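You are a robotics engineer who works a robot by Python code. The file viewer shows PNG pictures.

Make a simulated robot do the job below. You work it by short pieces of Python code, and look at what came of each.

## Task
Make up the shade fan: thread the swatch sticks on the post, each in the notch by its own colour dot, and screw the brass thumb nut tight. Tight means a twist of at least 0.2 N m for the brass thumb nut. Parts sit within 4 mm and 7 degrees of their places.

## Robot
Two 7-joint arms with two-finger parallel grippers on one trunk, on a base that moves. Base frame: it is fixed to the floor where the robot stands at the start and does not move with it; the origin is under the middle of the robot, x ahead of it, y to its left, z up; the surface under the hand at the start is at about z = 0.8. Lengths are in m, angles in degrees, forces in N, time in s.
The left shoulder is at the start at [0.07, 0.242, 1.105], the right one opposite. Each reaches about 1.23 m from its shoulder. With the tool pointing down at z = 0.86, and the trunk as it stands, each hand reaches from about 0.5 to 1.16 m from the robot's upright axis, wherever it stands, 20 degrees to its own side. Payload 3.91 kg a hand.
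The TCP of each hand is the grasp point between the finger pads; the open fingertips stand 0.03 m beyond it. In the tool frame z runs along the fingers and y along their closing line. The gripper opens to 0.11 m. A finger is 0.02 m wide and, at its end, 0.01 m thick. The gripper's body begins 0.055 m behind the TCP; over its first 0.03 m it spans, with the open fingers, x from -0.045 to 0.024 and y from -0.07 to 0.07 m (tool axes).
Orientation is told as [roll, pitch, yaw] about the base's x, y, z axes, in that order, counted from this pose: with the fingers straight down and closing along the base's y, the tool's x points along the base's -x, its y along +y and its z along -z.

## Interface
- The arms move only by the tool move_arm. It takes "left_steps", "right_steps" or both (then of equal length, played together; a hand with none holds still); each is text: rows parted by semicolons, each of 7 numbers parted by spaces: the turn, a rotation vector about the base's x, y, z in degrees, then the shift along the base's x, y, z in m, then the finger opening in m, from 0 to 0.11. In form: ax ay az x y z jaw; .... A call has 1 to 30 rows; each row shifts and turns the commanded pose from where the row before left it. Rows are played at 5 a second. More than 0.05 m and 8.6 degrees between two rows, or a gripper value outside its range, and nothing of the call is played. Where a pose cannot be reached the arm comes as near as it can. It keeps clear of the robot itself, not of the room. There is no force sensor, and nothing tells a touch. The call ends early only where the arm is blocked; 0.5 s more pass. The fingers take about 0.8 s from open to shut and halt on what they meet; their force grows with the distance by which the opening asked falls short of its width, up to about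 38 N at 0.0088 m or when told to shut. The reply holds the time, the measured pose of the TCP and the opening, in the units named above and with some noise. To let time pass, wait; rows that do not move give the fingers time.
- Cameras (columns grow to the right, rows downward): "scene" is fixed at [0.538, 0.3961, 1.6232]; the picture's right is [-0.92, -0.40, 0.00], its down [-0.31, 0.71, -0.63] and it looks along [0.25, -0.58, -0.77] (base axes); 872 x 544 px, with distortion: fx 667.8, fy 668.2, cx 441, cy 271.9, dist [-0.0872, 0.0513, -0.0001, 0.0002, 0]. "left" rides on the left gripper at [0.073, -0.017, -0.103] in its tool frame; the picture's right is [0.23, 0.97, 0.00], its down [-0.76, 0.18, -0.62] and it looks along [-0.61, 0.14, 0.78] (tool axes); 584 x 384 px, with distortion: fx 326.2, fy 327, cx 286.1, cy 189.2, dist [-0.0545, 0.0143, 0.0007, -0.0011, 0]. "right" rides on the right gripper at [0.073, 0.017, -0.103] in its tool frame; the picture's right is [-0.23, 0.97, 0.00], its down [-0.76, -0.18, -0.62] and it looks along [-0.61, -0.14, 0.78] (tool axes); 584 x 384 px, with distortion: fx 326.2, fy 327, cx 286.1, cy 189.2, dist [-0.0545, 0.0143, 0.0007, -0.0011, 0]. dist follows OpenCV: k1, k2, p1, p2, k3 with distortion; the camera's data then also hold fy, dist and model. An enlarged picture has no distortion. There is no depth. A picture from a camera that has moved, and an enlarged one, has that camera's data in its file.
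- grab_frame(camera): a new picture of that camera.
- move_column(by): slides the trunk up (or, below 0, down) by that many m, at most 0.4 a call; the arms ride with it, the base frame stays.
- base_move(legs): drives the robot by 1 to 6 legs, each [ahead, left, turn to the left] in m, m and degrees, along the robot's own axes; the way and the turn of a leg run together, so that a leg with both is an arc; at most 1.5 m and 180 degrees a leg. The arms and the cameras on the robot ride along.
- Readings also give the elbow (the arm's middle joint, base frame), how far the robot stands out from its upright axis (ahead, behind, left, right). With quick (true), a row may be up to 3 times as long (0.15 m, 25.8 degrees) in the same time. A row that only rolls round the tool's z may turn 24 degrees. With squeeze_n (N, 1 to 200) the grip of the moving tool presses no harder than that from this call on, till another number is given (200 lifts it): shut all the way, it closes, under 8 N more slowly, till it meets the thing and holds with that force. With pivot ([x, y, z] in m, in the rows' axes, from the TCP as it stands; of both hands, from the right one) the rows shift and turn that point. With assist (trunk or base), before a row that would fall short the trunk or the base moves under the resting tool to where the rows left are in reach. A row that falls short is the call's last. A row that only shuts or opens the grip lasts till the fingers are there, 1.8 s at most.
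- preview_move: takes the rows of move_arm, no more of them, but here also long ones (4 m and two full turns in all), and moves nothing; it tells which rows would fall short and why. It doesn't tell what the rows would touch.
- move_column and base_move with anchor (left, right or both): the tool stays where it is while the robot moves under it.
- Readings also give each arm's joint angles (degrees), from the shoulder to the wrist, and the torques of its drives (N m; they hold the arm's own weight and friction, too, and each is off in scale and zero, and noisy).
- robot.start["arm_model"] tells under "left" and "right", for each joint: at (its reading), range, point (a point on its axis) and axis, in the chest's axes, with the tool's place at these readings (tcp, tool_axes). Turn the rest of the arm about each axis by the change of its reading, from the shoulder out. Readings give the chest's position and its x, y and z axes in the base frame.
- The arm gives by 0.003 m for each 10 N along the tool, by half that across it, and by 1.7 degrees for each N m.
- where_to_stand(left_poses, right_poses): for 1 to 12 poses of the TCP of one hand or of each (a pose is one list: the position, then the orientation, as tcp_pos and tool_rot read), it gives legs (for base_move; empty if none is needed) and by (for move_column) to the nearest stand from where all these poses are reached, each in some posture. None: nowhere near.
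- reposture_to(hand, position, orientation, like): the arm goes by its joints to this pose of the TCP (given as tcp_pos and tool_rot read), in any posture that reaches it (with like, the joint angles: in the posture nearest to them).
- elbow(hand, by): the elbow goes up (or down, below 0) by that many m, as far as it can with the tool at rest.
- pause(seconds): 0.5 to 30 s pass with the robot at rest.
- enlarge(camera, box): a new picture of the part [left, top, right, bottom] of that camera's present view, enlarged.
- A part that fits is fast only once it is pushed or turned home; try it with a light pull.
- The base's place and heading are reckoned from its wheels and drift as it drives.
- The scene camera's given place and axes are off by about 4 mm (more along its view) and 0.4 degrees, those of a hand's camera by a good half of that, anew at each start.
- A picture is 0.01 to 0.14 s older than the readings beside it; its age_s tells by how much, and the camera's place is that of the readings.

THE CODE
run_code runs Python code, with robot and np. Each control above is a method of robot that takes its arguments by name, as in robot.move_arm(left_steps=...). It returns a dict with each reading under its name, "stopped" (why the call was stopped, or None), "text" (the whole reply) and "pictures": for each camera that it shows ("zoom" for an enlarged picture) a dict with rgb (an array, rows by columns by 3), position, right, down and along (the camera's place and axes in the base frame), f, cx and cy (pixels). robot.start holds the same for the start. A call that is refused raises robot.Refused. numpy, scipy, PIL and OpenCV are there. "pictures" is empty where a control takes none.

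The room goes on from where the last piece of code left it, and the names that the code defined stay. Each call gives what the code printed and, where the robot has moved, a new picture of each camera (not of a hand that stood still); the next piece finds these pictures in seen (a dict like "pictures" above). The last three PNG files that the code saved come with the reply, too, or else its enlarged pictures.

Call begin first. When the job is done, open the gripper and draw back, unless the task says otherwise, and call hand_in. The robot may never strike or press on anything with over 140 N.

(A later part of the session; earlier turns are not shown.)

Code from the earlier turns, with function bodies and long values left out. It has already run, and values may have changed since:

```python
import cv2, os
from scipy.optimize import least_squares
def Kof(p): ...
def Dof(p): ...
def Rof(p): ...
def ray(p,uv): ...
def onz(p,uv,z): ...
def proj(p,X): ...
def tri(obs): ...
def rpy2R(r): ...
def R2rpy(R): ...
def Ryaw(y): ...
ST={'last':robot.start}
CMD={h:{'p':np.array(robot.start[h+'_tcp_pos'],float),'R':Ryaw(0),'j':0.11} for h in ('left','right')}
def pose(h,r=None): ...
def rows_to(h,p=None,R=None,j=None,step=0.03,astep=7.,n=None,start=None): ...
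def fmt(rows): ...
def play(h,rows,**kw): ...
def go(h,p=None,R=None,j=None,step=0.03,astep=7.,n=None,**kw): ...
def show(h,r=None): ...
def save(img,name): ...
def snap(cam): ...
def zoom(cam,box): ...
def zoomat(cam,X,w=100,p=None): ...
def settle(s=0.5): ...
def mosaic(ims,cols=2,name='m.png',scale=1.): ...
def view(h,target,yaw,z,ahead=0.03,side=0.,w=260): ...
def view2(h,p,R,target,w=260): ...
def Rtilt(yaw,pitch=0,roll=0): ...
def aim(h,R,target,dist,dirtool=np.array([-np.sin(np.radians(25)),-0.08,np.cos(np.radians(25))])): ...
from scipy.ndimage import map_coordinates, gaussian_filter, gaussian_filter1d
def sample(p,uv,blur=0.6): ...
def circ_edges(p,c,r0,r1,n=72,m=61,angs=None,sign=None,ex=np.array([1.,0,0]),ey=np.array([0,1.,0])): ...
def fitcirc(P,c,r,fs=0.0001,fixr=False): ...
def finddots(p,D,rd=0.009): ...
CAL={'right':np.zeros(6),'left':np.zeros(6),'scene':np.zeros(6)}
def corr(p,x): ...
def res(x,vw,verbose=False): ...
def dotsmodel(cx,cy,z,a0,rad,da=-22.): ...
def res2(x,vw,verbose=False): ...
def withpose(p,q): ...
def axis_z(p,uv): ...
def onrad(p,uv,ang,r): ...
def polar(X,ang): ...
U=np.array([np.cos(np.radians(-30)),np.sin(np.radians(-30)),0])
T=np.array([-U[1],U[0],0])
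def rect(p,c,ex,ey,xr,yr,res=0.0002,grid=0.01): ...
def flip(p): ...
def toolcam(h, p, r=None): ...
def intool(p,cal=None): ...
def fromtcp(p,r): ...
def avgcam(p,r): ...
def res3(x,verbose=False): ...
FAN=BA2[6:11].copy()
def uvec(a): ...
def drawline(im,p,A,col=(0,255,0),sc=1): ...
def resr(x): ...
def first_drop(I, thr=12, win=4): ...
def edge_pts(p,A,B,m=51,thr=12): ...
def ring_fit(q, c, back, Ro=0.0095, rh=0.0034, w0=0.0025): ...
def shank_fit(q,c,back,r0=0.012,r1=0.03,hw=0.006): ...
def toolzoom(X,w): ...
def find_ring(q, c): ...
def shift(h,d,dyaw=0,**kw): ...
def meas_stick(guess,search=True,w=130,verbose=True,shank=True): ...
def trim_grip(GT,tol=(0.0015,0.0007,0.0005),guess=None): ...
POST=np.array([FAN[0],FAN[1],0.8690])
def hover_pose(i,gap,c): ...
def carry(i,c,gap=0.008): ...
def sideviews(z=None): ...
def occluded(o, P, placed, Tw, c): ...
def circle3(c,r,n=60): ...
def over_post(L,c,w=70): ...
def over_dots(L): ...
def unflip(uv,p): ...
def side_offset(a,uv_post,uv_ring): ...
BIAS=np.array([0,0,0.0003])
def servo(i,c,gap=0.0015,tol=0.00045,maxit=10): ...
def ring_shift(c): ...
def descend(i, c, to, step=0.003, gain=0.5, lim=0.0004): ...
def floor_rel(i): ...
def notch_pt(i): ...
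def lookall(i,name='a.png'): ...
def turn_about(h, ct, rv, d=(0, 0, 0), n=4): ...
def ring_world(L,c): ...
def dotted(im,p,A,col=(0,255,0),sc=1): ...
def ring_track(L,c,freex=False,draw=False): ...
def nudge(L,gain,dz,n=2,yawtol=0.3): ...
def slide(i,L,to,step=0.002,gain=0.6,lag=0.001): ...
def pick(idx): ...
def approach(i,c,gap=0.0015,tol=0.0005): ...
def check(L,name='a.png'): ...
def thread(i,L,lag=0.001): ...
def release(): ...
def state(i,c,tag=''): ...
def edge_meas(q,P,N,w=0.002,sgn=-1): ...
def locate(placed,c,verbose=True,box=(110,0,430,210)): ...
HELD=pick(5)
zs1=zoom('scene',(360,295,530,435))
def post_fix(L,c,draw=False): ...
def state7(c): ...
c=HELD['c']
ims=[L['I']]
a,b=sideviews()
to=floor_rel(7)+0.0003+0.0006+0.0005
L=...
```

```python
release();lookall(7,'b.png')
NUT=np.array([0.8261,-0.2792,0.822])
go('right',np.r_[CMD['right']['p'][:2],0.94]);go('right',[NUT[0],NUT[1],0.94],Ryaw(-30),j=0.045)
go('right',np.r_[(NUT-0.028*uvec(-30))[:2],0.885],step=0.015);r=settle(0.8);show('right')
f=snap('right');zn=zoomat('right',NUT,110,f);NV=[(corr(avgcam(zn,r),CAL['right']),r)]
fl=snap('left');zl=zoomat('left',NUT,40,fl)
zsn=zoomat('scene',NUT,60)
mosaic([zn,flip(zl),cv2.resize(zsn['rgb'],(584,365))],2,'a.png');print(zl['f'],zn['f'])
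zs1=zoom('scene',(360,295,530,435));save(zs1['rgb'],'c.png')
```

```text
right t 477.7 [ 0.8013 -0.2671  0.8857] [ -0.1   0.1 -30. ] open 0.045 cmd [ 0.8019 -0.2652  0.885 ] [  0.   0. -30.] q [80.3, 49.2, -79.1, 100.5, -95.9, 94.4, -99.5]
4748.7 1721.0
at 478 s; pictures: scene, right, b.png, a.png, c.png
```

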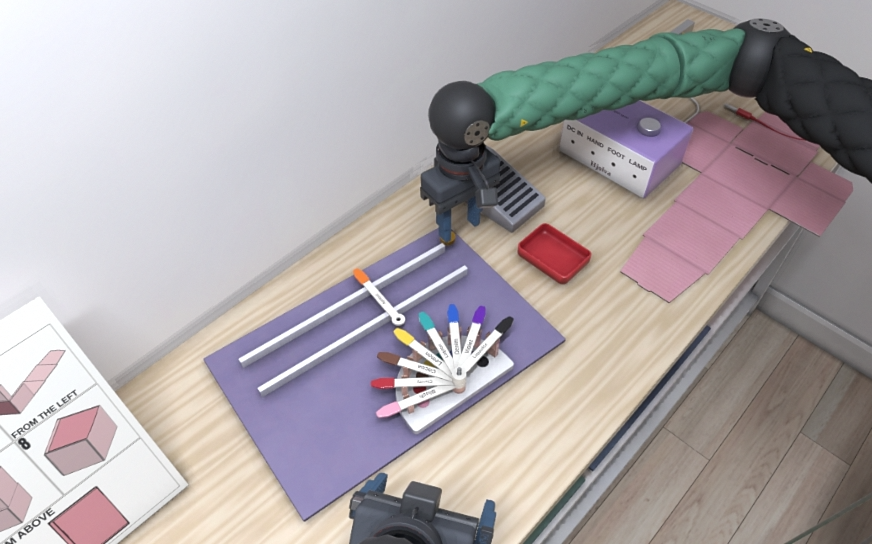

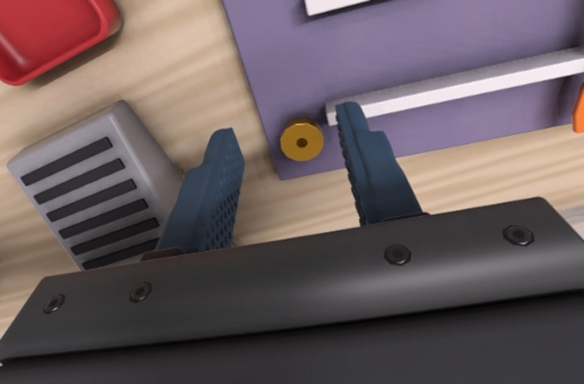

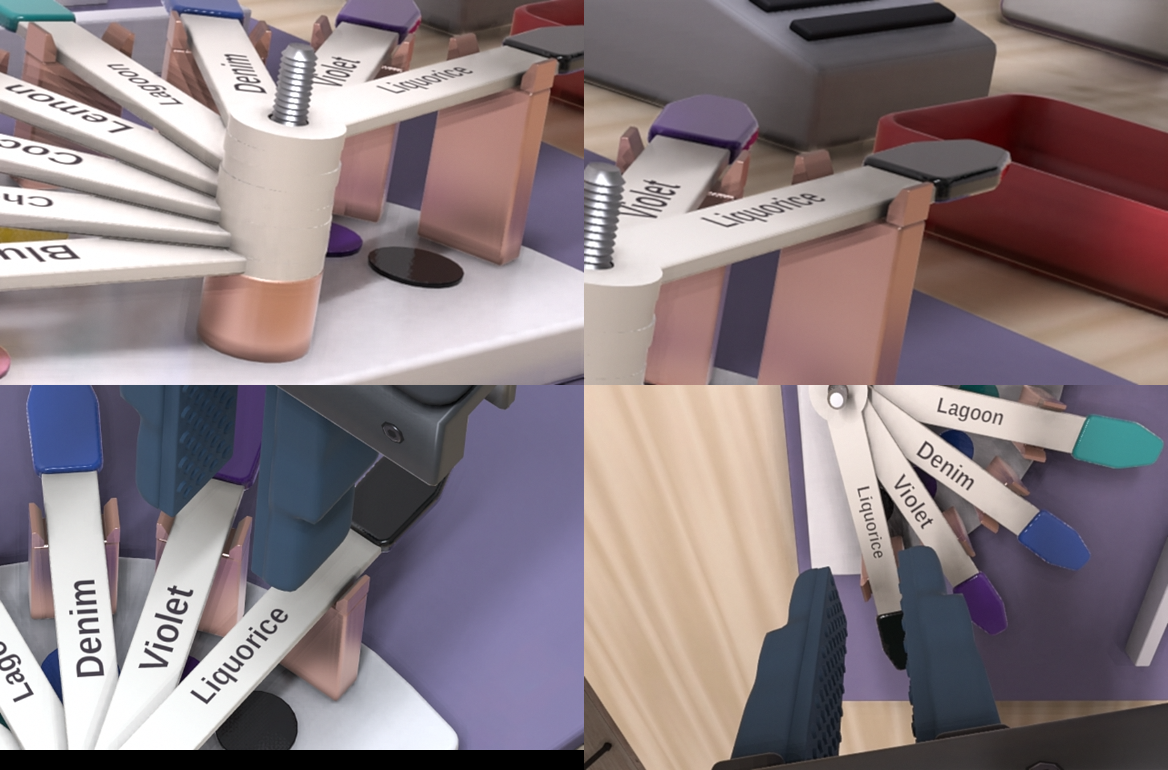

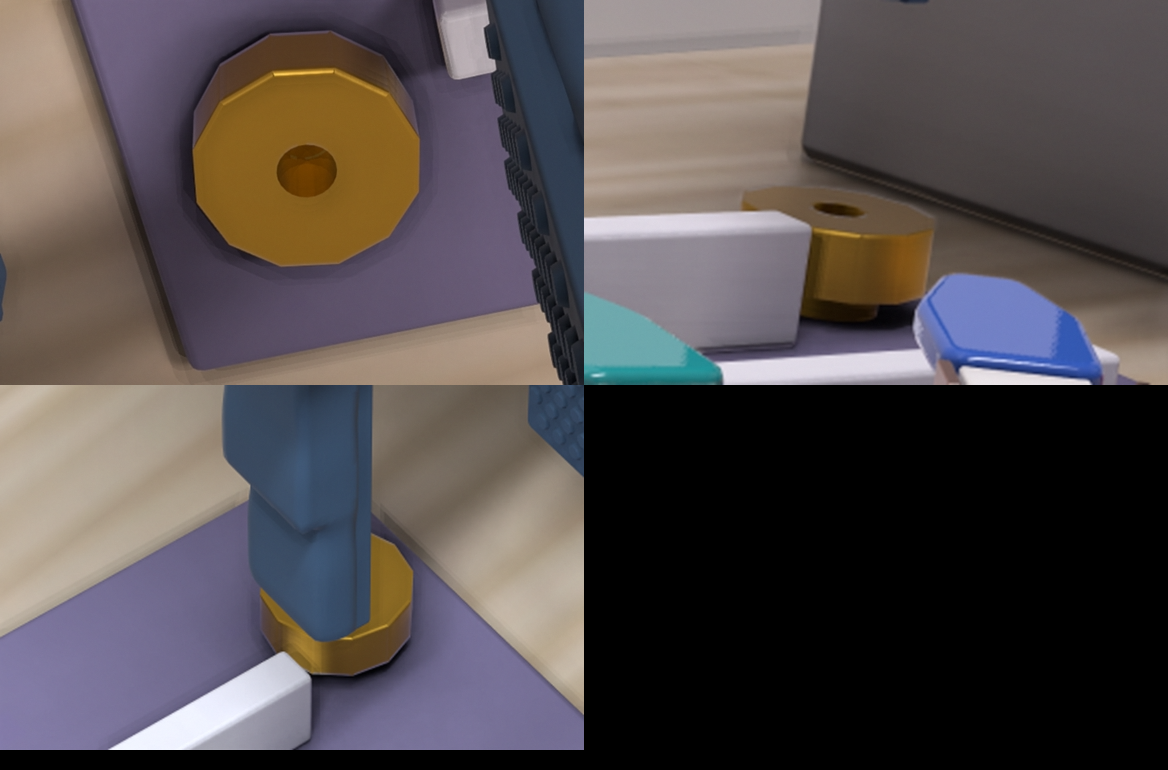

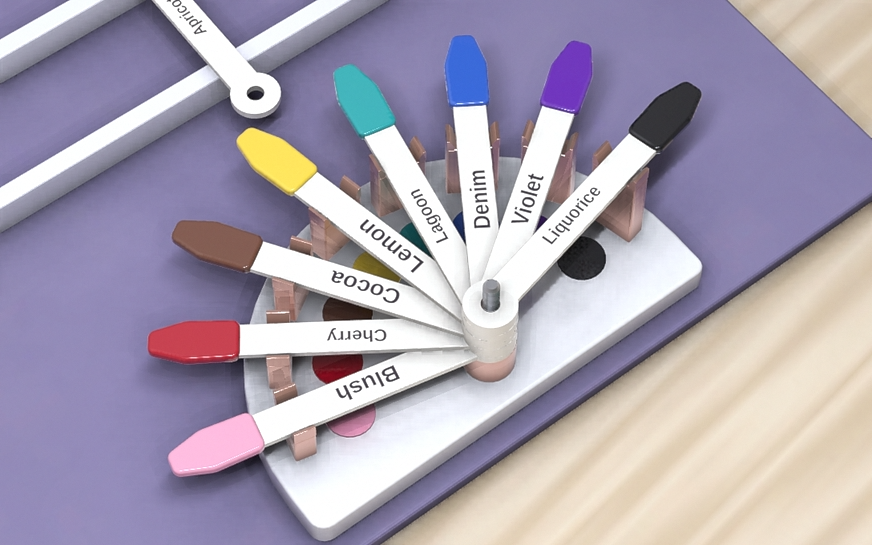

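```python
go('right',np.r_[(NUT-0.02*uvec(-120))[:2],0.885],Ryaw(-120),j=0.06);r=settle(0.8);show('right')
f=snap('right');zn2=zoomat('right',NUT,130,f);NV.append((corr(avgcam(zn2,r),CAL['right']),r))
def gold(q):
    im=q['rgb'].astype(float);return (im[...,0]-im[...,2])/(im.sum(2)+30)
mosaic([zn,zn2],2,'a.png')
```

```text
right t 481.5 [ 0.8346 -0.2619  0.8866] [  -0.3   -0.2 -119.6] open 0.0603 cmd [ 0.8361 -0.2619  0.885 ] [   0.    0. -120.] q [78.1, 46.0, -75.7, 95.3, -97.9, 96.2, -12.6]
at 481 s; pictures: scene, right, a.png
```

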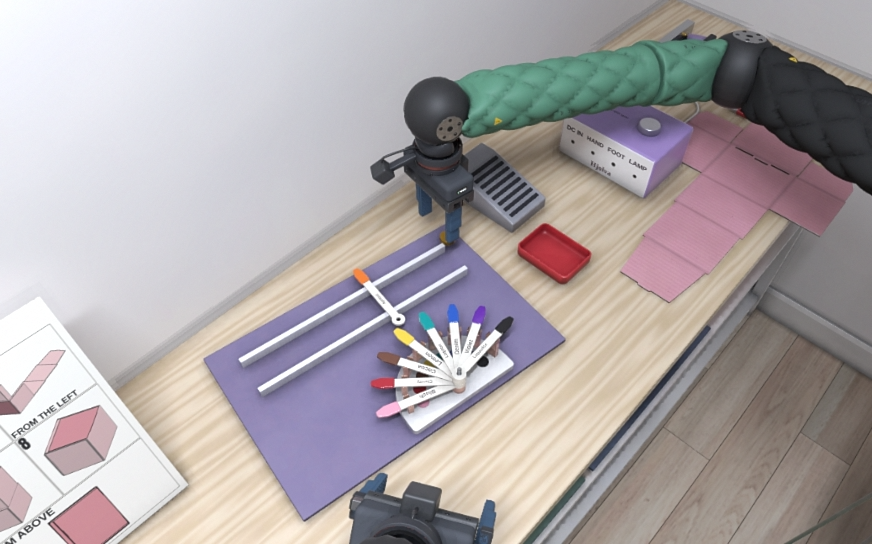

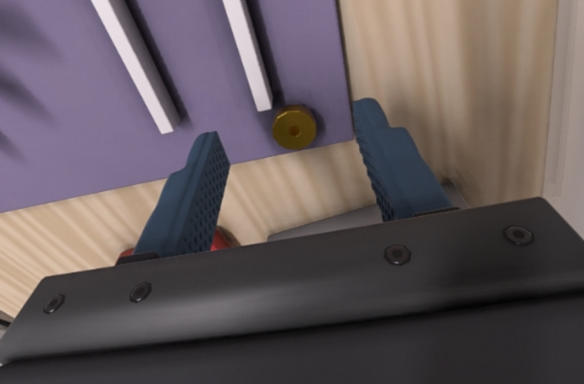

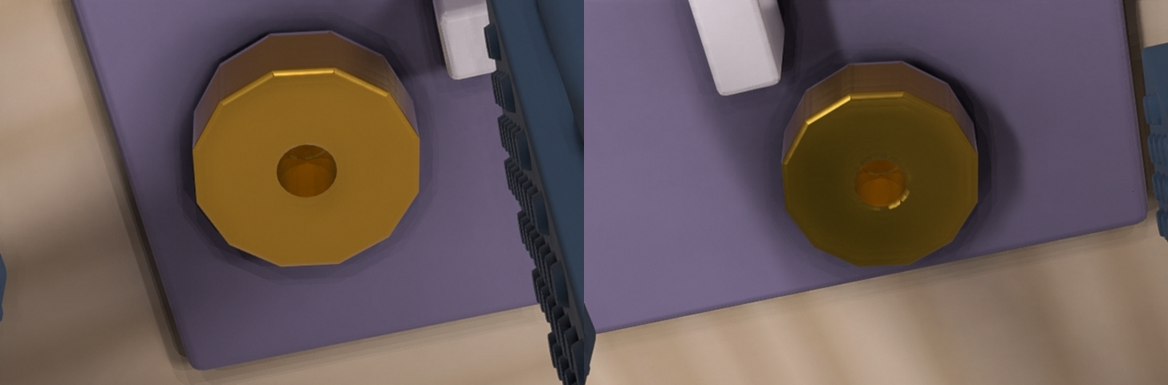

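```python
X,e=tri([(NV[0][0],(306.5,171)),(NV[1][0],(297,184))]);print(X,e)
X2,e=tri([(NV[0][0],(453,78)),(NV[1][0],(137,95))]);print('rail corner',X2,e)
v1=[(273,71),(335,69),(388,95),(419,138),(418,188),(391,232),(343,263),(284,266),(228,245),(196,203),(193,150),(221,103)]
for z in (0.820,0.822,0.824):
    P=onz(NV[0][0],v1,z);cc=P.mean(0);an=np.degrees(np.arctan2(P[:,1]-cc[1],P[:,0]-cc[0]))
    print(z,cc,np.linalg.norm(P-cc,axis=1).mean(),(an%30).round(1),np.linalg.norm(onz(NV[0][0],(277,171),z)-onz(NV[0][0],(336,171),z)))
mosaic([rect(q,X,U,T,(-0.04,0.04),(-0.03,0.04),res=0.00015) for q,_ in NV],2,'a.png')
# side dims from the left camera
zl_=corr(zl,CAL['left']);D=np.linalg.norm(X-zl_['position']);print(D,D/zl['f']*1e3,np.degrees(np.arcsin((zl_['position'][2]-X[2])/D)))
```

```text
[ 0.8257 -0.2781  0.8204] [np.float64(0.0004817873595885559), np.float64(0.0004817873595887333)]
rail corner [ 0.823  -0.2547  0.8298] [np.float64(0.0014434507849659774), np.float64(0.001443450784965968)]
0.82 [ 0.8258 -0.2777  0.82  ] 0.012918436985931502 [5.2 5.2 4.9 5.6 6.8 7.5 7.  6.5 4.9 5.5 5.3 5.7] 0.006596922706610121
0.822 [ 0.8249 -0.2769  0.822 ] 0.012764353727174986 [5.2 5.2 4.9 5.6 6.8 7.5 7.  6.5 4.9 5.5 5.3 5.7] 0.006518238625129777
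0.824 [ 0.824  -0.2762  0.824 ] 0.012610270468418465 [5.2 5.2 4.9 5.6 6.8 7.5 7.  6.5 4.9 5.5 5.3 5.7] 0.006439554543649508
0.6180717097255052 0.13015598157927544 12.525140850655276
at 481 s; pictures: a.png
```

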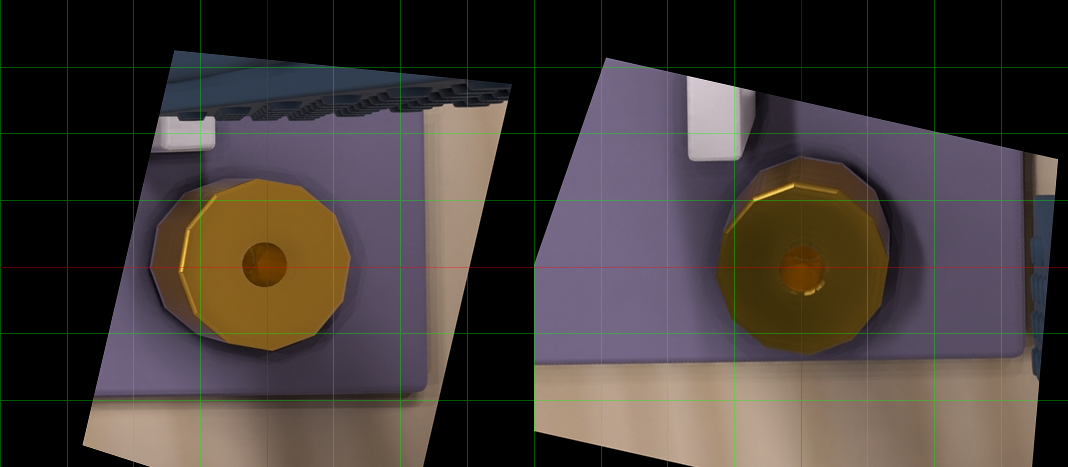

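```python
NR_=0.013;NA=NR_*np.cos(np.radians(15));NH=0.0097
def goldimg(q):
    im=gaussian_filter(q['rgb'].astype(float),(0.7,0.7,0));return (im[...,0]+0.5*im[...,1]-1.5*im[...,2])/(im.sum(2)+40)
def nut_fit(q,c,phi,down=1,j=None,search=0.003,draw=False,fixz=False):
    # q: camera in a frame whose z is the nut's axis; down=+1 if +z points down (tool frame); phi: normal angle of a flat
    G=goldimg(q);o=q['position'];x=np.r_[c,np.radians(phi),NH]
    def pts(x):
        P=[];N=[];B=[];K=[]
        for k in range(12):
            a=x[3]+k*np.pi/6;n=np.array([np.cos(a),np.sin(a),0]);t=np.array([-n[1],n[0],0]);m=x[:3]+n*NA
            f=n@(o-m)/np.linalg.norm(o-m)
            if abs(f)<0.03: continue
            b=1 if f>0 else 0
            for s_ in np.linspace(-0.0024,0.0024,7): P.append(m+t*s_+[0,0,down*b*x[4]]);N.append(n);B.append(b);K.append(k)
        P,N,B,K=map(np.array,(P,N,B,K));v=np.ones(len(P),bool)
        if j is not None:
            for z in np.arange(0.031,-0.05,-0.002):
                Q=o+(P-o)*((z-o[2])/(P[:,2]-o[2]))[:,None];v&=~((np.abs(Q[:,0])<0.0112)&(np.abs(Q[:,1])>j/2-0.0012)&(np.abs(Q[:,1])<j/2+0.016)&(z<P[:,2]+0.004))
        return P[v],N[v],B[v],K[v]
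    for w in (search,search/2,0.001,0.0006):
        P,N,B,K=pts(x);rr=np.linspace(-w,w,41);X=P[:,None]+N[:,None]*rr[None,:,None];uv=proj(q,X.reshape(-1,3))
        I=map_coordinates(G,uv.T[::-1],order=1,cval=np.nan).reshape(len(P),41);g=-np.gradient(I,axis=1);ok=~np.isnan(g).any(1);g=gaussian_filter1d(np.nan_to_num(g),1,axis=1)
        k=np.argmax(g,1);ok&=(k>0)&(k<40);k=np.clip(k,1,39);ar=np.arange(len(k));g0,g1,g2=g[ar,k-1],g[ar,k],g[ar,k+1];dk=0.5*(g0-g2)/np.minimum(g0-2*g1+g2,-1e-9)
        ok&=g1/(rr[1]-rr[0])>0.06/0.001
        uv=proj(q,P+N*(rr[k]+np.clip(dk,-1,1)*(rr[1]-rr[0]))[:,None])[ok];B=B[ok];K=K[ok];D=ray(q,uv)
        def f(y):
            z=y[2]+down*B*y[4];Q=o+D*((z-o[2])/D[:,2])[:,None];a=y[3]+K*np.pi/6
            return np.r_[(Q[:,0]-y[0])*np.cos(a)+(Q[:,1]-y[1])*np.sin(a)-NA,(y[4]-NH)*0.1,(y[2]-c[2])*(3 if fixz else 0.003)]
        s=least_squares(f,x,loss='cauchy',f_scale=w/10,x_scale=[1e-3,1e-3,1e-3,0.05,1e-3]);x=s.x
    out=dict(c=x[:3],phi=(np.degrees(x[3])+15)%30-15,h=x[4],n=int((np.abs(s.fun[:-2])<0.00012).sum()),ntot=len(uv))
    I=q['rgb'].copy();a=x[3]+np.pi/12+np.arange(13)*np.pi/6;V=x[:3]+NR_*np.c_[np.cos(a),np.sin(a),0*a]
    drawline(I,q,V);dotted(I,q,circle3(x[:3],0.0033,24));dotted(I,q,V+[0,0,down*x[4]],(255,255,0))
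    for u,v in uv: cv2.circle(I,(int(u*16),int(v*16)),12,(255,0,0),-1,cv2.LINE_AA,4)
    out['I']=I;return out
def meas_nut(guess,phi=0,search=0.003,w=150,verbose=True,**kw):
    q=toolzoom(np.array(guess)+[0,0,0.004],w);m=nut_fit(q,np.array(guess,float),phi,1,ST['last']['right_opening'],search,**kw)
    if verbose: print('nut(tool,mm)',(m['c']*1e3).round(2),'phi %.2f h %.2f'%(m['phi'],m['h']*1e3),m['n'],m['ntot'])
    return m
ms=[nut_fit(q,X,20.8,-1) for q,_ in NV]
for m in ms: print({k:v for k,v in m.items() if k!='I'})
NUT=np.mean([m['c'] for m in ms],0)
go('right',np.r_[NUT[:2],0.868],Ryaw(-99.2),j=0.040,step=0.01);settle(0.7);show('right')
m=meas_nut([0,0,0.868-NUT[2]],search=0.004)
mosaic([ms[0]['I'],ms[1]['I'],m['I']],2,'a.png')
```

```text
{'c': array([ 0.8252, -0.2774,  0.8212]), 'phi': np.float64(-9.65912075908561), 'h': np.float64(0.007926789154982466), 'n': 77, 'ntot': 84}
{'c': array([ 0.8263, -0.2778,  0.8216]), 'phi': np.float64(-10.148249087796238), 'h': np.float64(0.007685271878400275), 'n': 76, 'ntot': 84}
right t 483.1 [ 0.8243 -0.278   0.8701] [  0.    0.1 -98.9] open 0.0399 cmd [ 0.8257 -0.2776  0.868 ] [  0.    0.  -99.2] q [77.2, 48.0, -76.6, 96.7, -98.3, 94.4, -33.7]
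nut(tool,mm) [ 1.21  0.75 47.57] phi 1.30 h 7.17 68 73
at 483 s; pictures: scene, right, a.png
```

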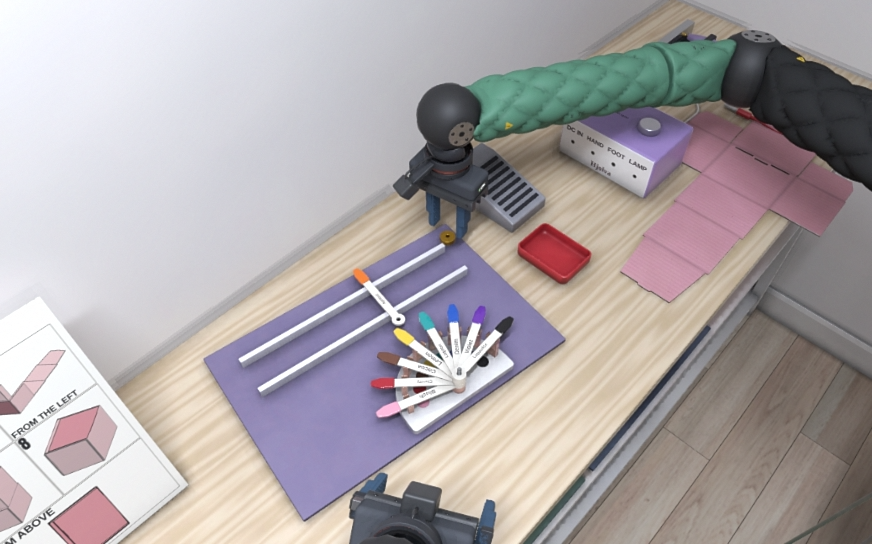

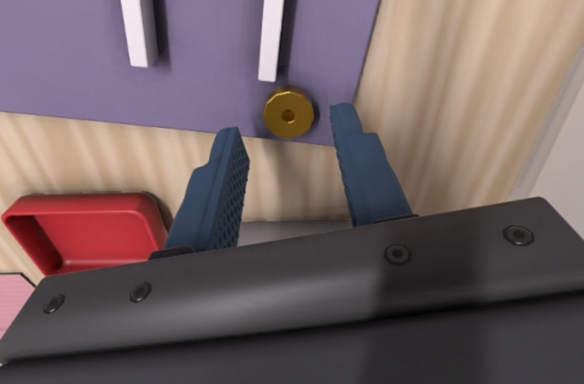

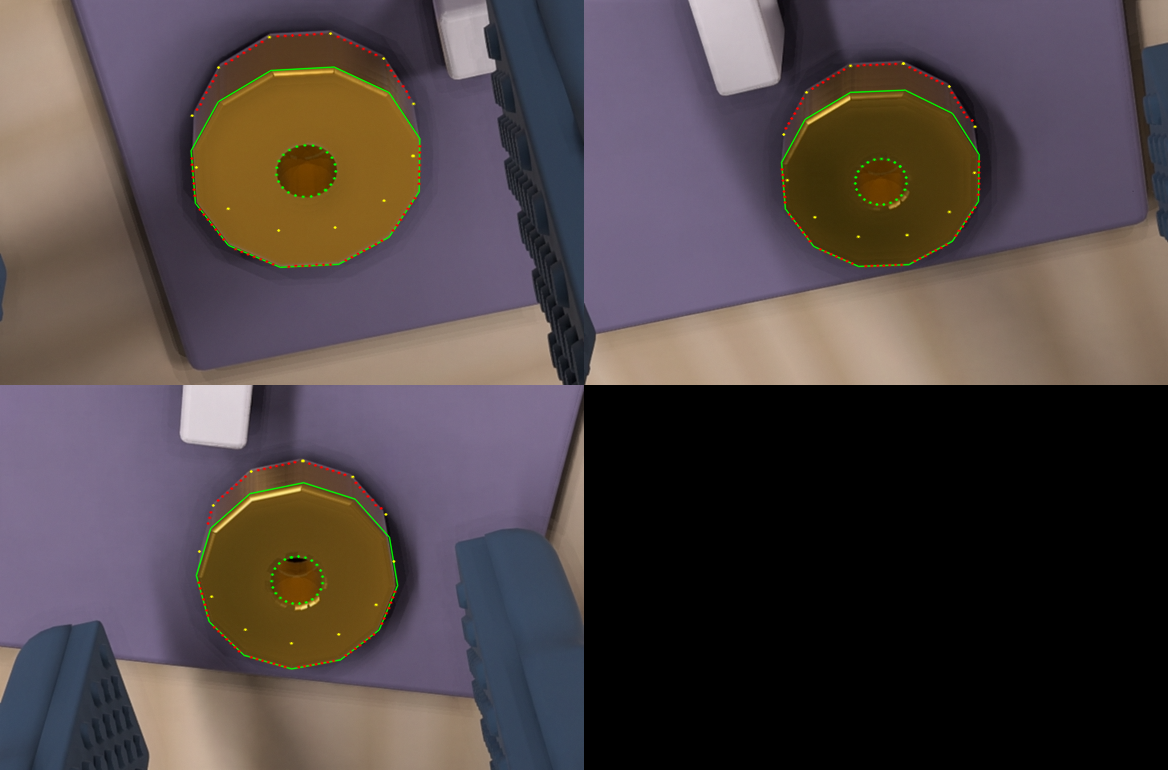

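```python
NH=0.0075
NT=np.array([0,0,0.022])
shift('right',CMD['right']['R']@(m['c']-NT-[0,0,0.011]),-m['phi']*0.8,step=0.005);settle(0.5)
m=meas_nut(NT+[0,0,0.011])
for it in range(8):
    e=m['c']-NT
    if (np.abs(e)<[0.0004,0.0007,0.0008]).all(): break
    shift('right',CMD['right']['R']@e*(1 if np.abs(e).max()>0.003 else 0.7),-m['phi']*0.5,step=0.005);settle(0.5)
    m=meas_nut(NT)
I0=m['I']
assert (np.abs(m['c']-NT)<0.0015).all()
go('right',j=0.0,squeeze_n=20);settle(0.7);show('right');m=meas_nut(m['c'],search=0.0015)
shift('right',[0,0,0.02],step=0.005);settle(0.5);show('right');m=meas_nut(m['c'],search=0.0015)
fl=snap('left');zl=zoomat('left',NUT+[0,0,0.02],50,fl)
mosaic([I0,m['I'],flip(zl)],2,'a.png')
```

```text
nut(tool,mm) [ 1.05  0.9  32.73] phi 0.40 h 7.19 65 73
nut(tool,mm) [-0.63 -0.58 21.77] phi 0.25 h 7.62 61 74
nut(tool,mm) [-0.72  0.74 22.27] phi -0.15 h 7.54 60 74
nut(tool,mm) [ 0.29  0.12 21.7 ] phi -0.27 h 7.54 61 74
right t 490.4 [ 0.8257 -0.2768  0.8438] [  -0.1    0.  -100.5] open 0.0251 cmd [ 0.8277 -0.2766  0.8427] [   0.     0.  -100.5] q [76.5, 47.8, -78.2, 96.3, -99.0, 92.4, -32.2]
nut(tool,mm) [ 0.45  0.13 21.53] phi -0.51 h 7.59 45 54
right t 492.8 [ 0.826  -0.2779  0.8653] [  -0.5    0.  -100.5] open 0.0 cmd [ 0.8277 -0.2766  0.8627] [   0.     0.  -100.5] q [77.7, 47.9, -77.5, 96.4, -97.9, 94.0, -32.2]
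Traceback (most recent call last):
  File "code64", line 14, in <module>
    shift('right',[0,0,0.02],step=0.005);settle(0.5);show('right');m=meas_nut(m['c'],search=0.0015)
                                                                     ~~~~~~~~^^^^^^^^^^^^^^^^^^^^^^
  File "code63", line 37, in meas_nut
    q=toolzoom(np.array(guess)+[0,0,0.004],w);m=nut_fit(q,np.array(guess,float),phi,1,ST['last']['right_opening'],search,**kw)
                                                ~~~~~~~^^^^^^^^^^^^^^^^^^^^^^^^^^^^^^^^^^^^^^^^^^^^^^^^^^^^^^^^^^^^^^^^^^^^^^^
  File "code63", line 26, in nut_fit
    uv=proj(q,P+N*(rr[k]+np.clip(dk,-1,1)*(rr[1]-rr[0]))[:,None])[ok];B=B[ok];K=K[ok];D=ray(q,uv)
                                                                                        ~~~^^^^^^
  File "code2", line 13, in ray
    n=cv2.undistortPoints(np.array(uv,float).reshape(-1,1,2),Kof(p),Dof(p)).reshape(-1,2)
      ~~~~~~~~~~~~~~~~~~~^^^^^^^^^^^^^^^^^^^^^^^^^^^^^^^^^^^^^^^^^^^^^^^^^^
cv2.error: OpenCV(4.12.0) /io/opencv/modules/calib3d/src/undistort.dispatch.cpp:347: error: (-215:Assertion failed) CV_IS_MAT(_src) && CV_IS_MAT(_dst) && (_src->rows == 1 || _src->cols == 1) && (_dst->rows == 1 || _dst->cols == 1) && _src->cols + _src->rows - 1 == _dst->rows + _dst->cols - 1 && (CV_MAT_TYPE(_src->type) == CV_32FC2 || CV_MAT_TYPE(_src->type) == CV_64FC2) && (CV_MAT_TYPE(_dst->type) == CV_32FC2 || CV_MAT_TYPE(_dst->type) == CV_64FC2) in function 'cvUndistortPointsInternal'
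at 493 s; pictures: scene, right, 1872_zoom.png, 1876_zoom.png, 1880_zoom.png
```

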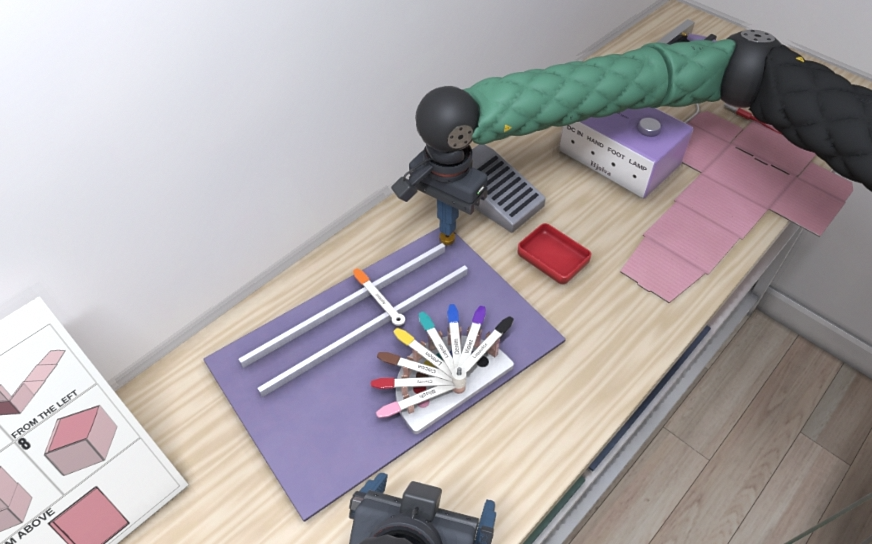

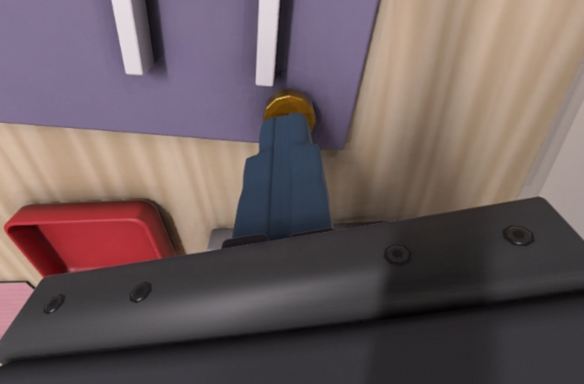

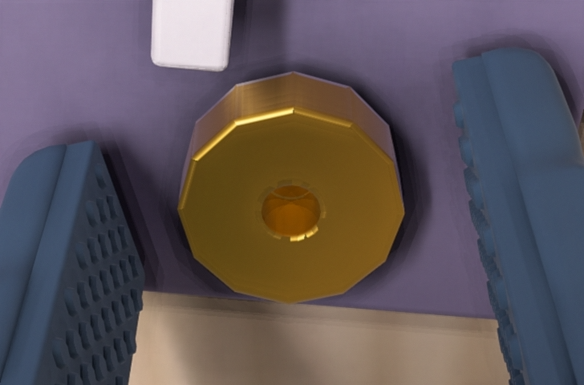

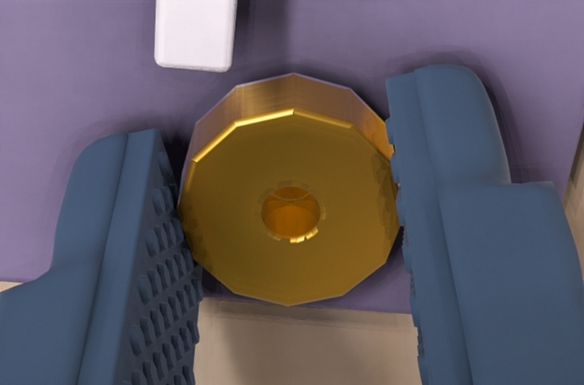

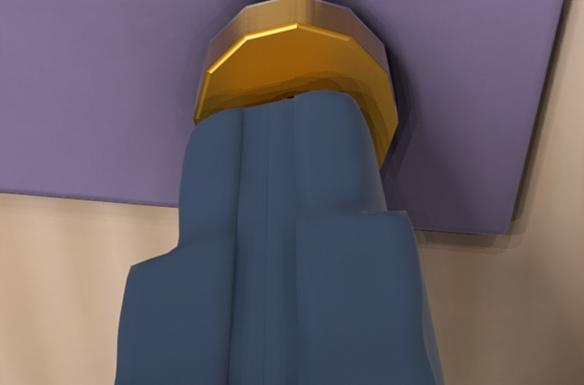

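```python
print(ST['last']['text'])
go('right',j=0.040);settle(0.7);show('right')
m=meas_nut([0.0005,0,0.0425],search=0.004)
zr_=toolzoom(m['c'],55)
fl=snap('left');zl=zoomat('left',NUT,30,fl);zsn=zoomat('scene',NUT,50)
mosaic([m['I'],zr_,flip(zl),cv2.resize(zsn['rgb'],(584,365))],2,'a.png')
P,R=pose('right');print(P+R@m['c'],NUT)
```

```text
t: 492.8
left_tcp_pos: [0.6525, 0.1692, 0.9266]
left_tool_rot: [-0.1, -41.9, -81.1]
left_opening: 0.1101
left_joint angles: [52.0, 56.5, -48.1, 123.7, 93.7, -69.1, -23.9]
left_joint torques: [35.88, 22.58, 14.13, 5.05, -0.2, 0.68, -0.24]
left_elbow: [0.3398, 0.6774, 0.9303]
right_tcp_pos: [0.826, -0.2779, 0.8653]
right_tool_rot: [-0.5, 0.0, -100.5]
right_opening: 0.0
right_joint angles: [77.7, 47.9, -77.5, 96.4, -97.9, 94.0, -32.2]
right_joint torques: [57.12, 1.79, 21.5, 3.72, 0.37, -0.12, -0.93]
right_elbow: [0.4548, -0.6199, 1.0313]
trunk travel left (down, up): [-0.55, 0.39]
robot x, y, heading: [0.0, 0.0024, -0.2]
stands out: [0.885, 0.27, 0.774, 0.71]
chest position: [0.0096, -0.0013, 1.1067]
chest axes: [[1.0, 0.0, -0.0092], [0.0, 1.0, -0.0003], [0.0092, 0.0003, 1.0]]
right t 494.2 [ 0.8258 -0.2782  0.8648] [   0.     0.2 -100.5] open 0.0397 cmd [ 0.8277 -0.2766  0.8627] [   0.     0.  -100.5] q [77.5, 48.1, -77.4, 96.6, -98.1, 93.6, -32.1]
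nut(tool,mm) [ 1.22  0.88 42.18] phi -0.78 h 7.25 68 73
[ 0.8269 -0.277   0.8226] [ 0.8257 -0.2776  0.8214]
at 494 s; pictures: scene, right, a.png
```

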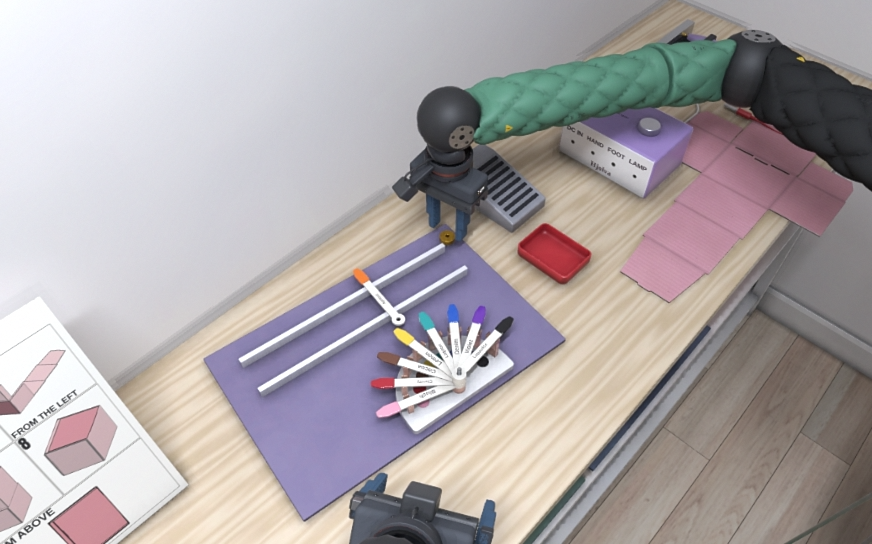

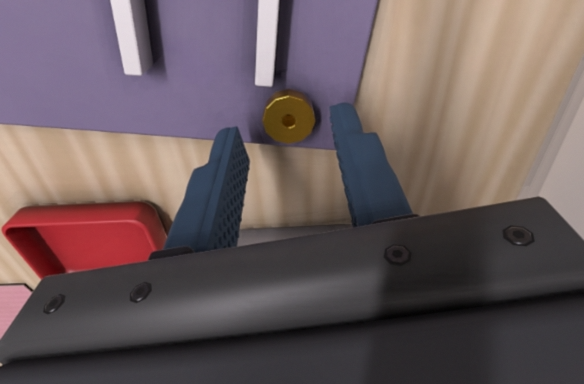

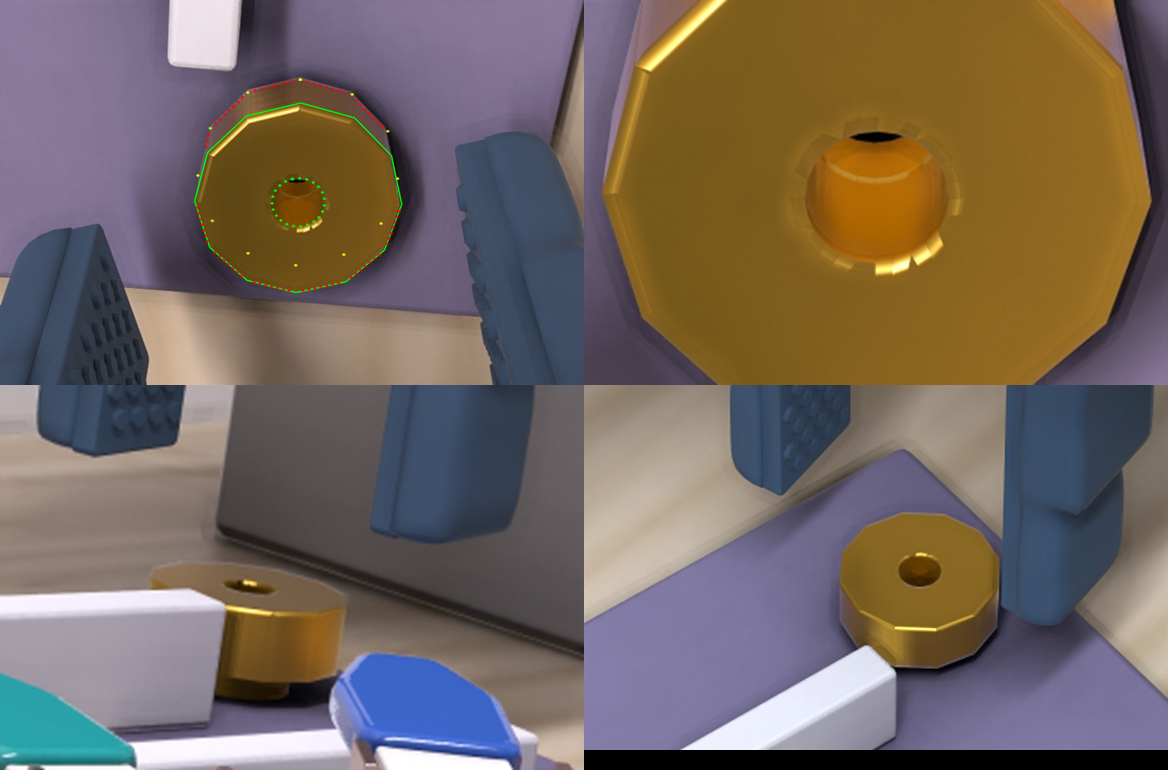

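```python
shift('right',CMD['right']['R']@(m['c']-NT-[0,0,0.008]),-m['phi']*0.6,step=0.005);settle(0.5)
m=meas_nut(NT+[0,0,0.008])
NT=np.array([0,0,0.0212])
for it in range(8):
    e=m['c']-NT
    if (np.abs(e)<[0.0005,0.0007,0.0008]).all(): break
    shift('right',CMD['right']['R']@e*(1 if np.abs(e).max()>0.003 else 0.7),-m['phi']*0.5,step=0.005);settle(0.5)
    m=meas_nut(NT)
assert (np.abs(m['c']-NT)<0.0015).all()
def rd(): r=ST['last'];print('   t',r['t'],'open',r['right_opening'],'z',r['right_tcp_pos'][2],'tau',r['right_joint torques'])
rd();r=go('right',j=0.0,squeeze_n=20);rd();print(r['text'].split('\n')[0:1],[l for l in r['text'].split('\n') if 'grip' in l or 'squeez' in l])
for k in range(3): settle(0.5);rd()
m=meas_nut(m['c'],search=0.0015);c0=m['c'];ims=[m['I']]
for k in range(3):
    shift('right',[0,0,0.0015],n=2);settle(0.5);rd();m=meas_nut(m['c'],search=0.002);ims.append(m['I'])
    if abs(m['c'][2]-c0[2])>0.001: break
mosaic(ims,2,'a.png')
```

```text
nut(tool,mm) [-0.33 -0.85 29.49] phi -0.02 h 7.50 67 80
nut(tool,mm) [-0.84 -0.47 21.67] phi -0.09 h 7.70 64 80
nut(tool,mm) [-0.98 -0.51 21.88] phi -0.10 h 7.82 62 74
nut(tool,mm) [-0.14  0.28 21.27] phi 0.01 h 7.65 58 74
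   t 499.2 open 0.0397 z 0.8431 tau [57.58, 2.52, 21.12, 3.99, 0.33, -0.17, -0.95]
   t 500.9 open 0.0251 z 0.8432 tau [57.41, 3.09, 21.44, 4.03, 0.37, 0.11, -0.79]
['t: 500.9'] []
   t 501.4 open 0.0251 z 0.843 tau [57.52, 3.02, 21.3, 4.29, 0.28, -0.13, -0.86]
   t 501.9 open 0.0251 z 0.843 tau [57.77, 1.57, 21.71, 3.4, 0.32, -0.08, -0.72]
   t 502.4 open 0.0251 z 0.843 tau [58.21, 2.48, 20.8, 3.63, 0.25, -0.05, -0.94]
nut(tool,mm) [ 0.35  0.1  21.04] phi 0.12 h 7.71 48 54
   t 503.8 open 0.0251 z 0.8443 tau [57.83, 2.58, 20.87, 3.69, 0.43, -0.05, -0.73]
nut(tool,mm) [ 0.42  0.11 20.95] phi 0.08 h 7.61 44 55
   t 505.0 open 0.0251 z 0.846 tau [57.28, 2.14, 20.56, 4.33, 0.25, -0.01, -0.83]
nut(tool,mm) [ 2.47  0.8  18.36] phi 0.47 h 5.50 48 53
at 505 s; pictures: scene, right, a.png
```

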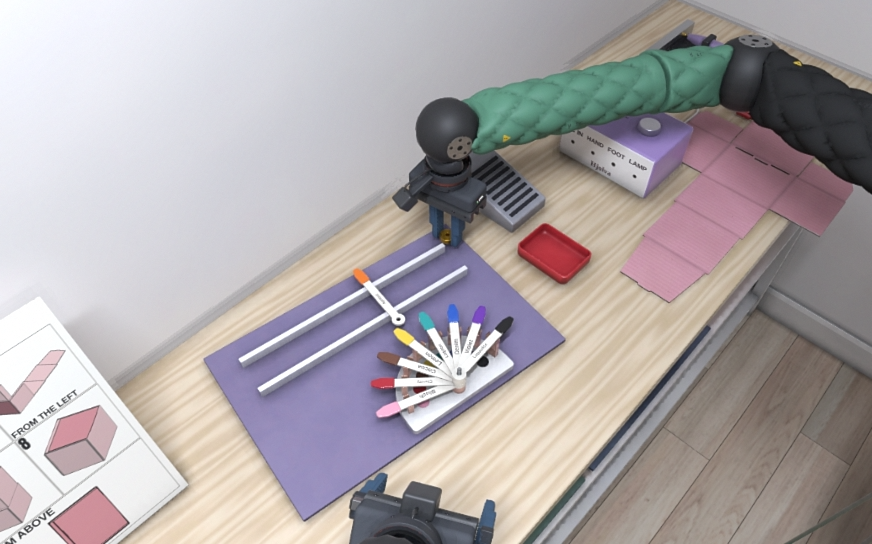

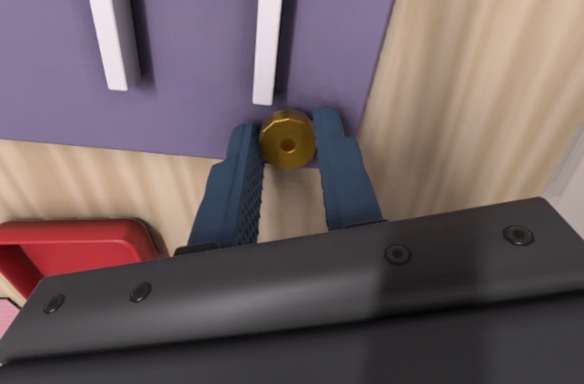

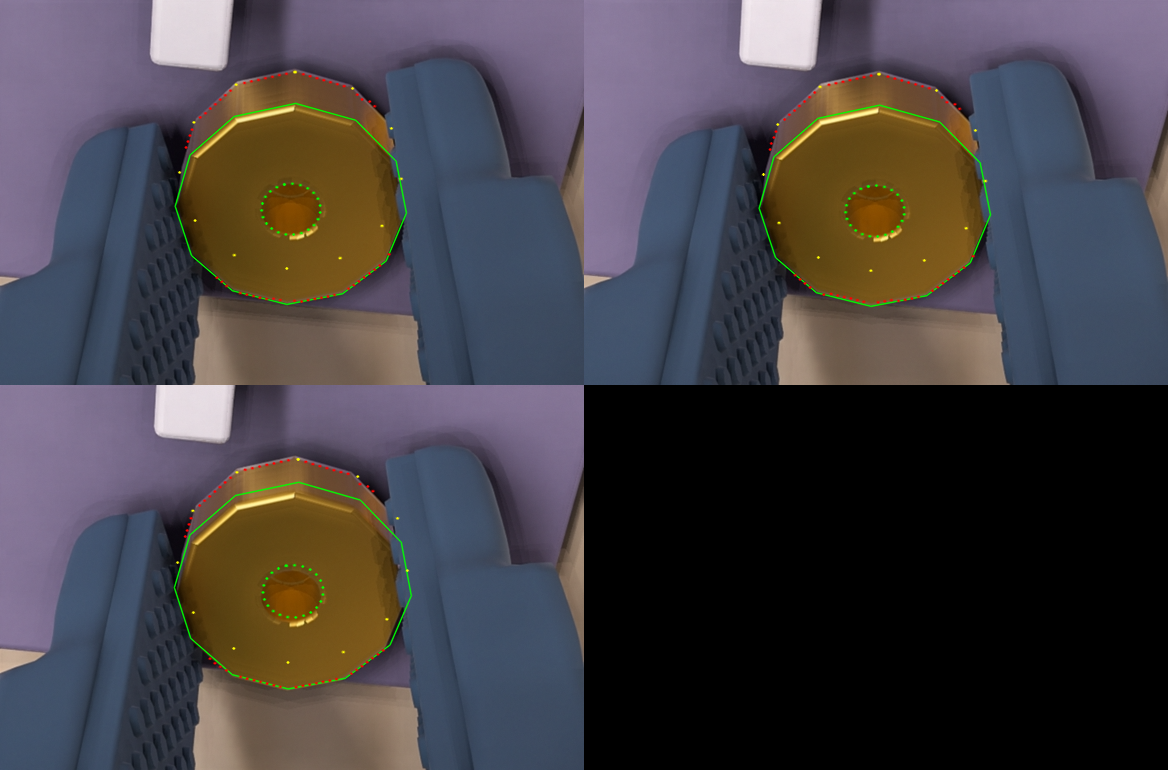

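```python
NBOX=(230,100,350,179)
def nutpic(): return intool(zoom('right',NBOX))
REF=nutpic()
def nut_shift(q=None):
    q=q or nutpic();a=goldimg(REF).astype(np.float32);b=goldimg(q).astype(np.float32)
    a=np.clip(a,0.15,0.3);b=np.clip(b,0.15,0.3)
    res=cv2.matchTemplate(b,a[25:-25,170:400],cv2.TM_SQDIFF);iy,ix=np.unravel_index(np.argmin(res),res.shape)
    return int(ix-170),int(iy-25),q
ims=[REF]
for k,d in enumerate((0.002,0.002,0.003,0.004,0.005)):
    shift('right',[0,0,d],n=3);settle(0.5);rd();dx,dy,q=nut_shift();print(dx,dy);ims.append(q)
    if abs(dy)>4 or ST['last']['right_opening']<0.024: break
mosaic(ims,3,'a.png',0.8)
fl=snap('left');zl=zoomat('left',NUT+[0,0,0.012],40,fl);save(flip(zl),'b.png')
```

```text
t 506.2 open 0.0251 z 0.8467 tau [56.56, 1.98, 21.69, 3.97, 0.26, -0.21, -0.88]
0 0
   t 507.6 open 0.0251 z 0.8484 tau [57.92, 2.19, 21.43, 3.44, 0.46, -0.19, -0.79]
0 0
   t 509.0 open 0.0251 z 0.8527 tau [57.7, 2.02, 20.91, 3.93, 0.32, -0.08, -0.8]
0 0
   t 510.4 open 0.0251 z 0.8566 tau [56.89, 2.36, 21.89, 4.07, 0.28, -0.12, -0.9]
0 0
   t 511.9 open 0.0251 z 0.8643 tau [57.99, 1.97, 22.19, 3.94, 0.36, -0.14, -0.84]
0 0
at 512 s; pictures: scene, right, a.png, b.png
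```

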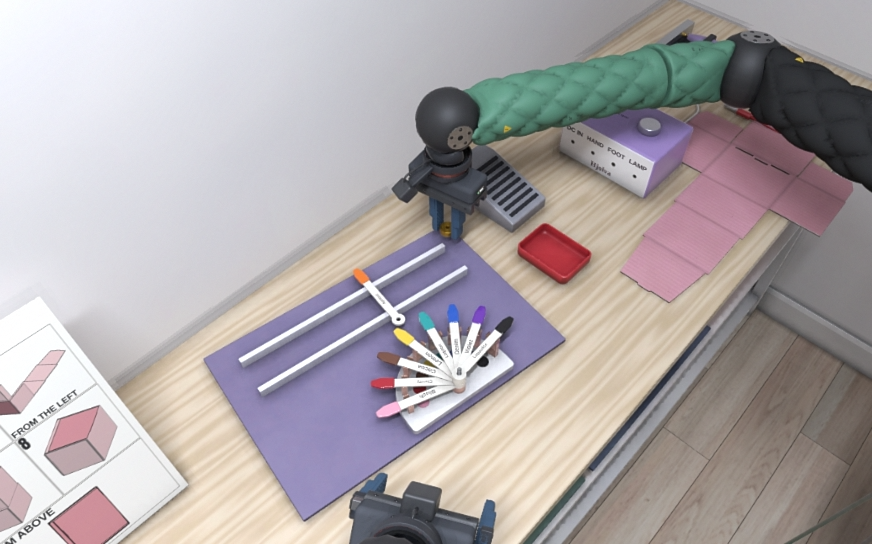

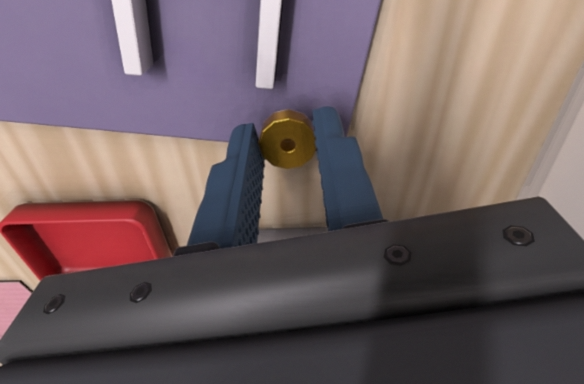

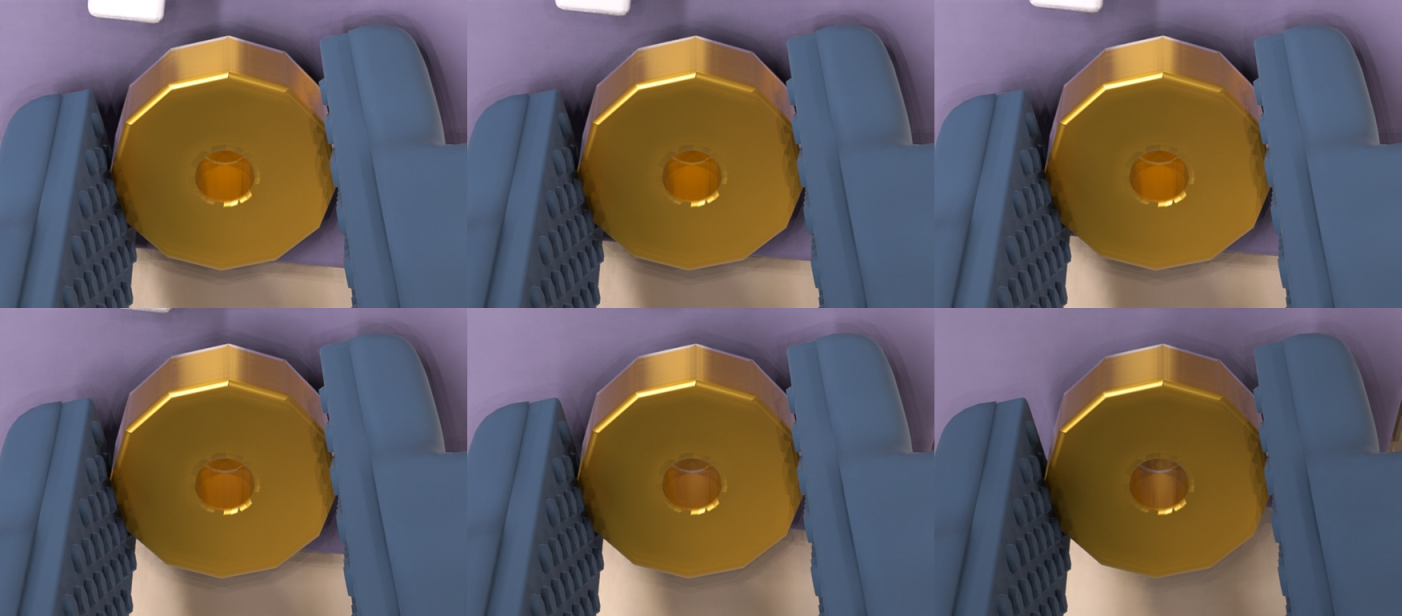

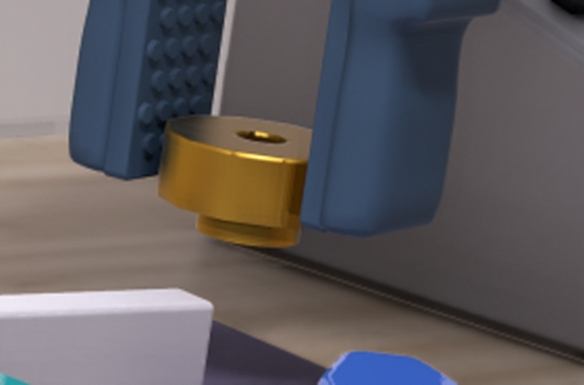

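```python
shift('right',[0,0,-0.014],step=0.003);settle(0.5);print(nut_shift()[:2]);rd()
go('right',j=0.0,squeeze_n=30);settle(1.0);print(nut_shift()[:2]);rd()
for k in range(2):
    shift('right',[0,0,0.016],step=0.008);shift('right',[0,0,-0.016],step=0.008);settle(0.5);print(nut_shift()[:2]);rd()
    if ST['last']['right_opening']<0.024: break
settle(3);dx,dy,q=nut_shift();print(dx,dy);rd();mosaic([REF,q],2,'a.png')
```

```text
(0, 0)
   t 513.9 open 0.0251 z 0.8494 tau [58.31, 1.95, 21.27, 4.09, 0.38, -0.08, -0.94]
(0, 0)
   t 515.4 open 0.0251 z 0.8498 tau [57.44, 1.98, 22.38, 4.06, 0.35, -0.14, -0.89]
(0, 0)
   t 517.8 open 0.0251 z 0.8486 tau [58.98, 2.5, 21.39, 2.88, 0.23, -0.14, -0.85]
(0, 0)
   t 520.1 open 0.0251 z 0.8479 tau [58.47, 1.84, 21.73, 3.8, 0.39, -0.1, -0.82]
0 0
   t 523.1 open 0.0251 z 0.8479 tau [58.52, 2.7, 21.34, 3.95, 0.27, -0.03, -0.79]
at 523 s; pictures: scene, right, a.png
```

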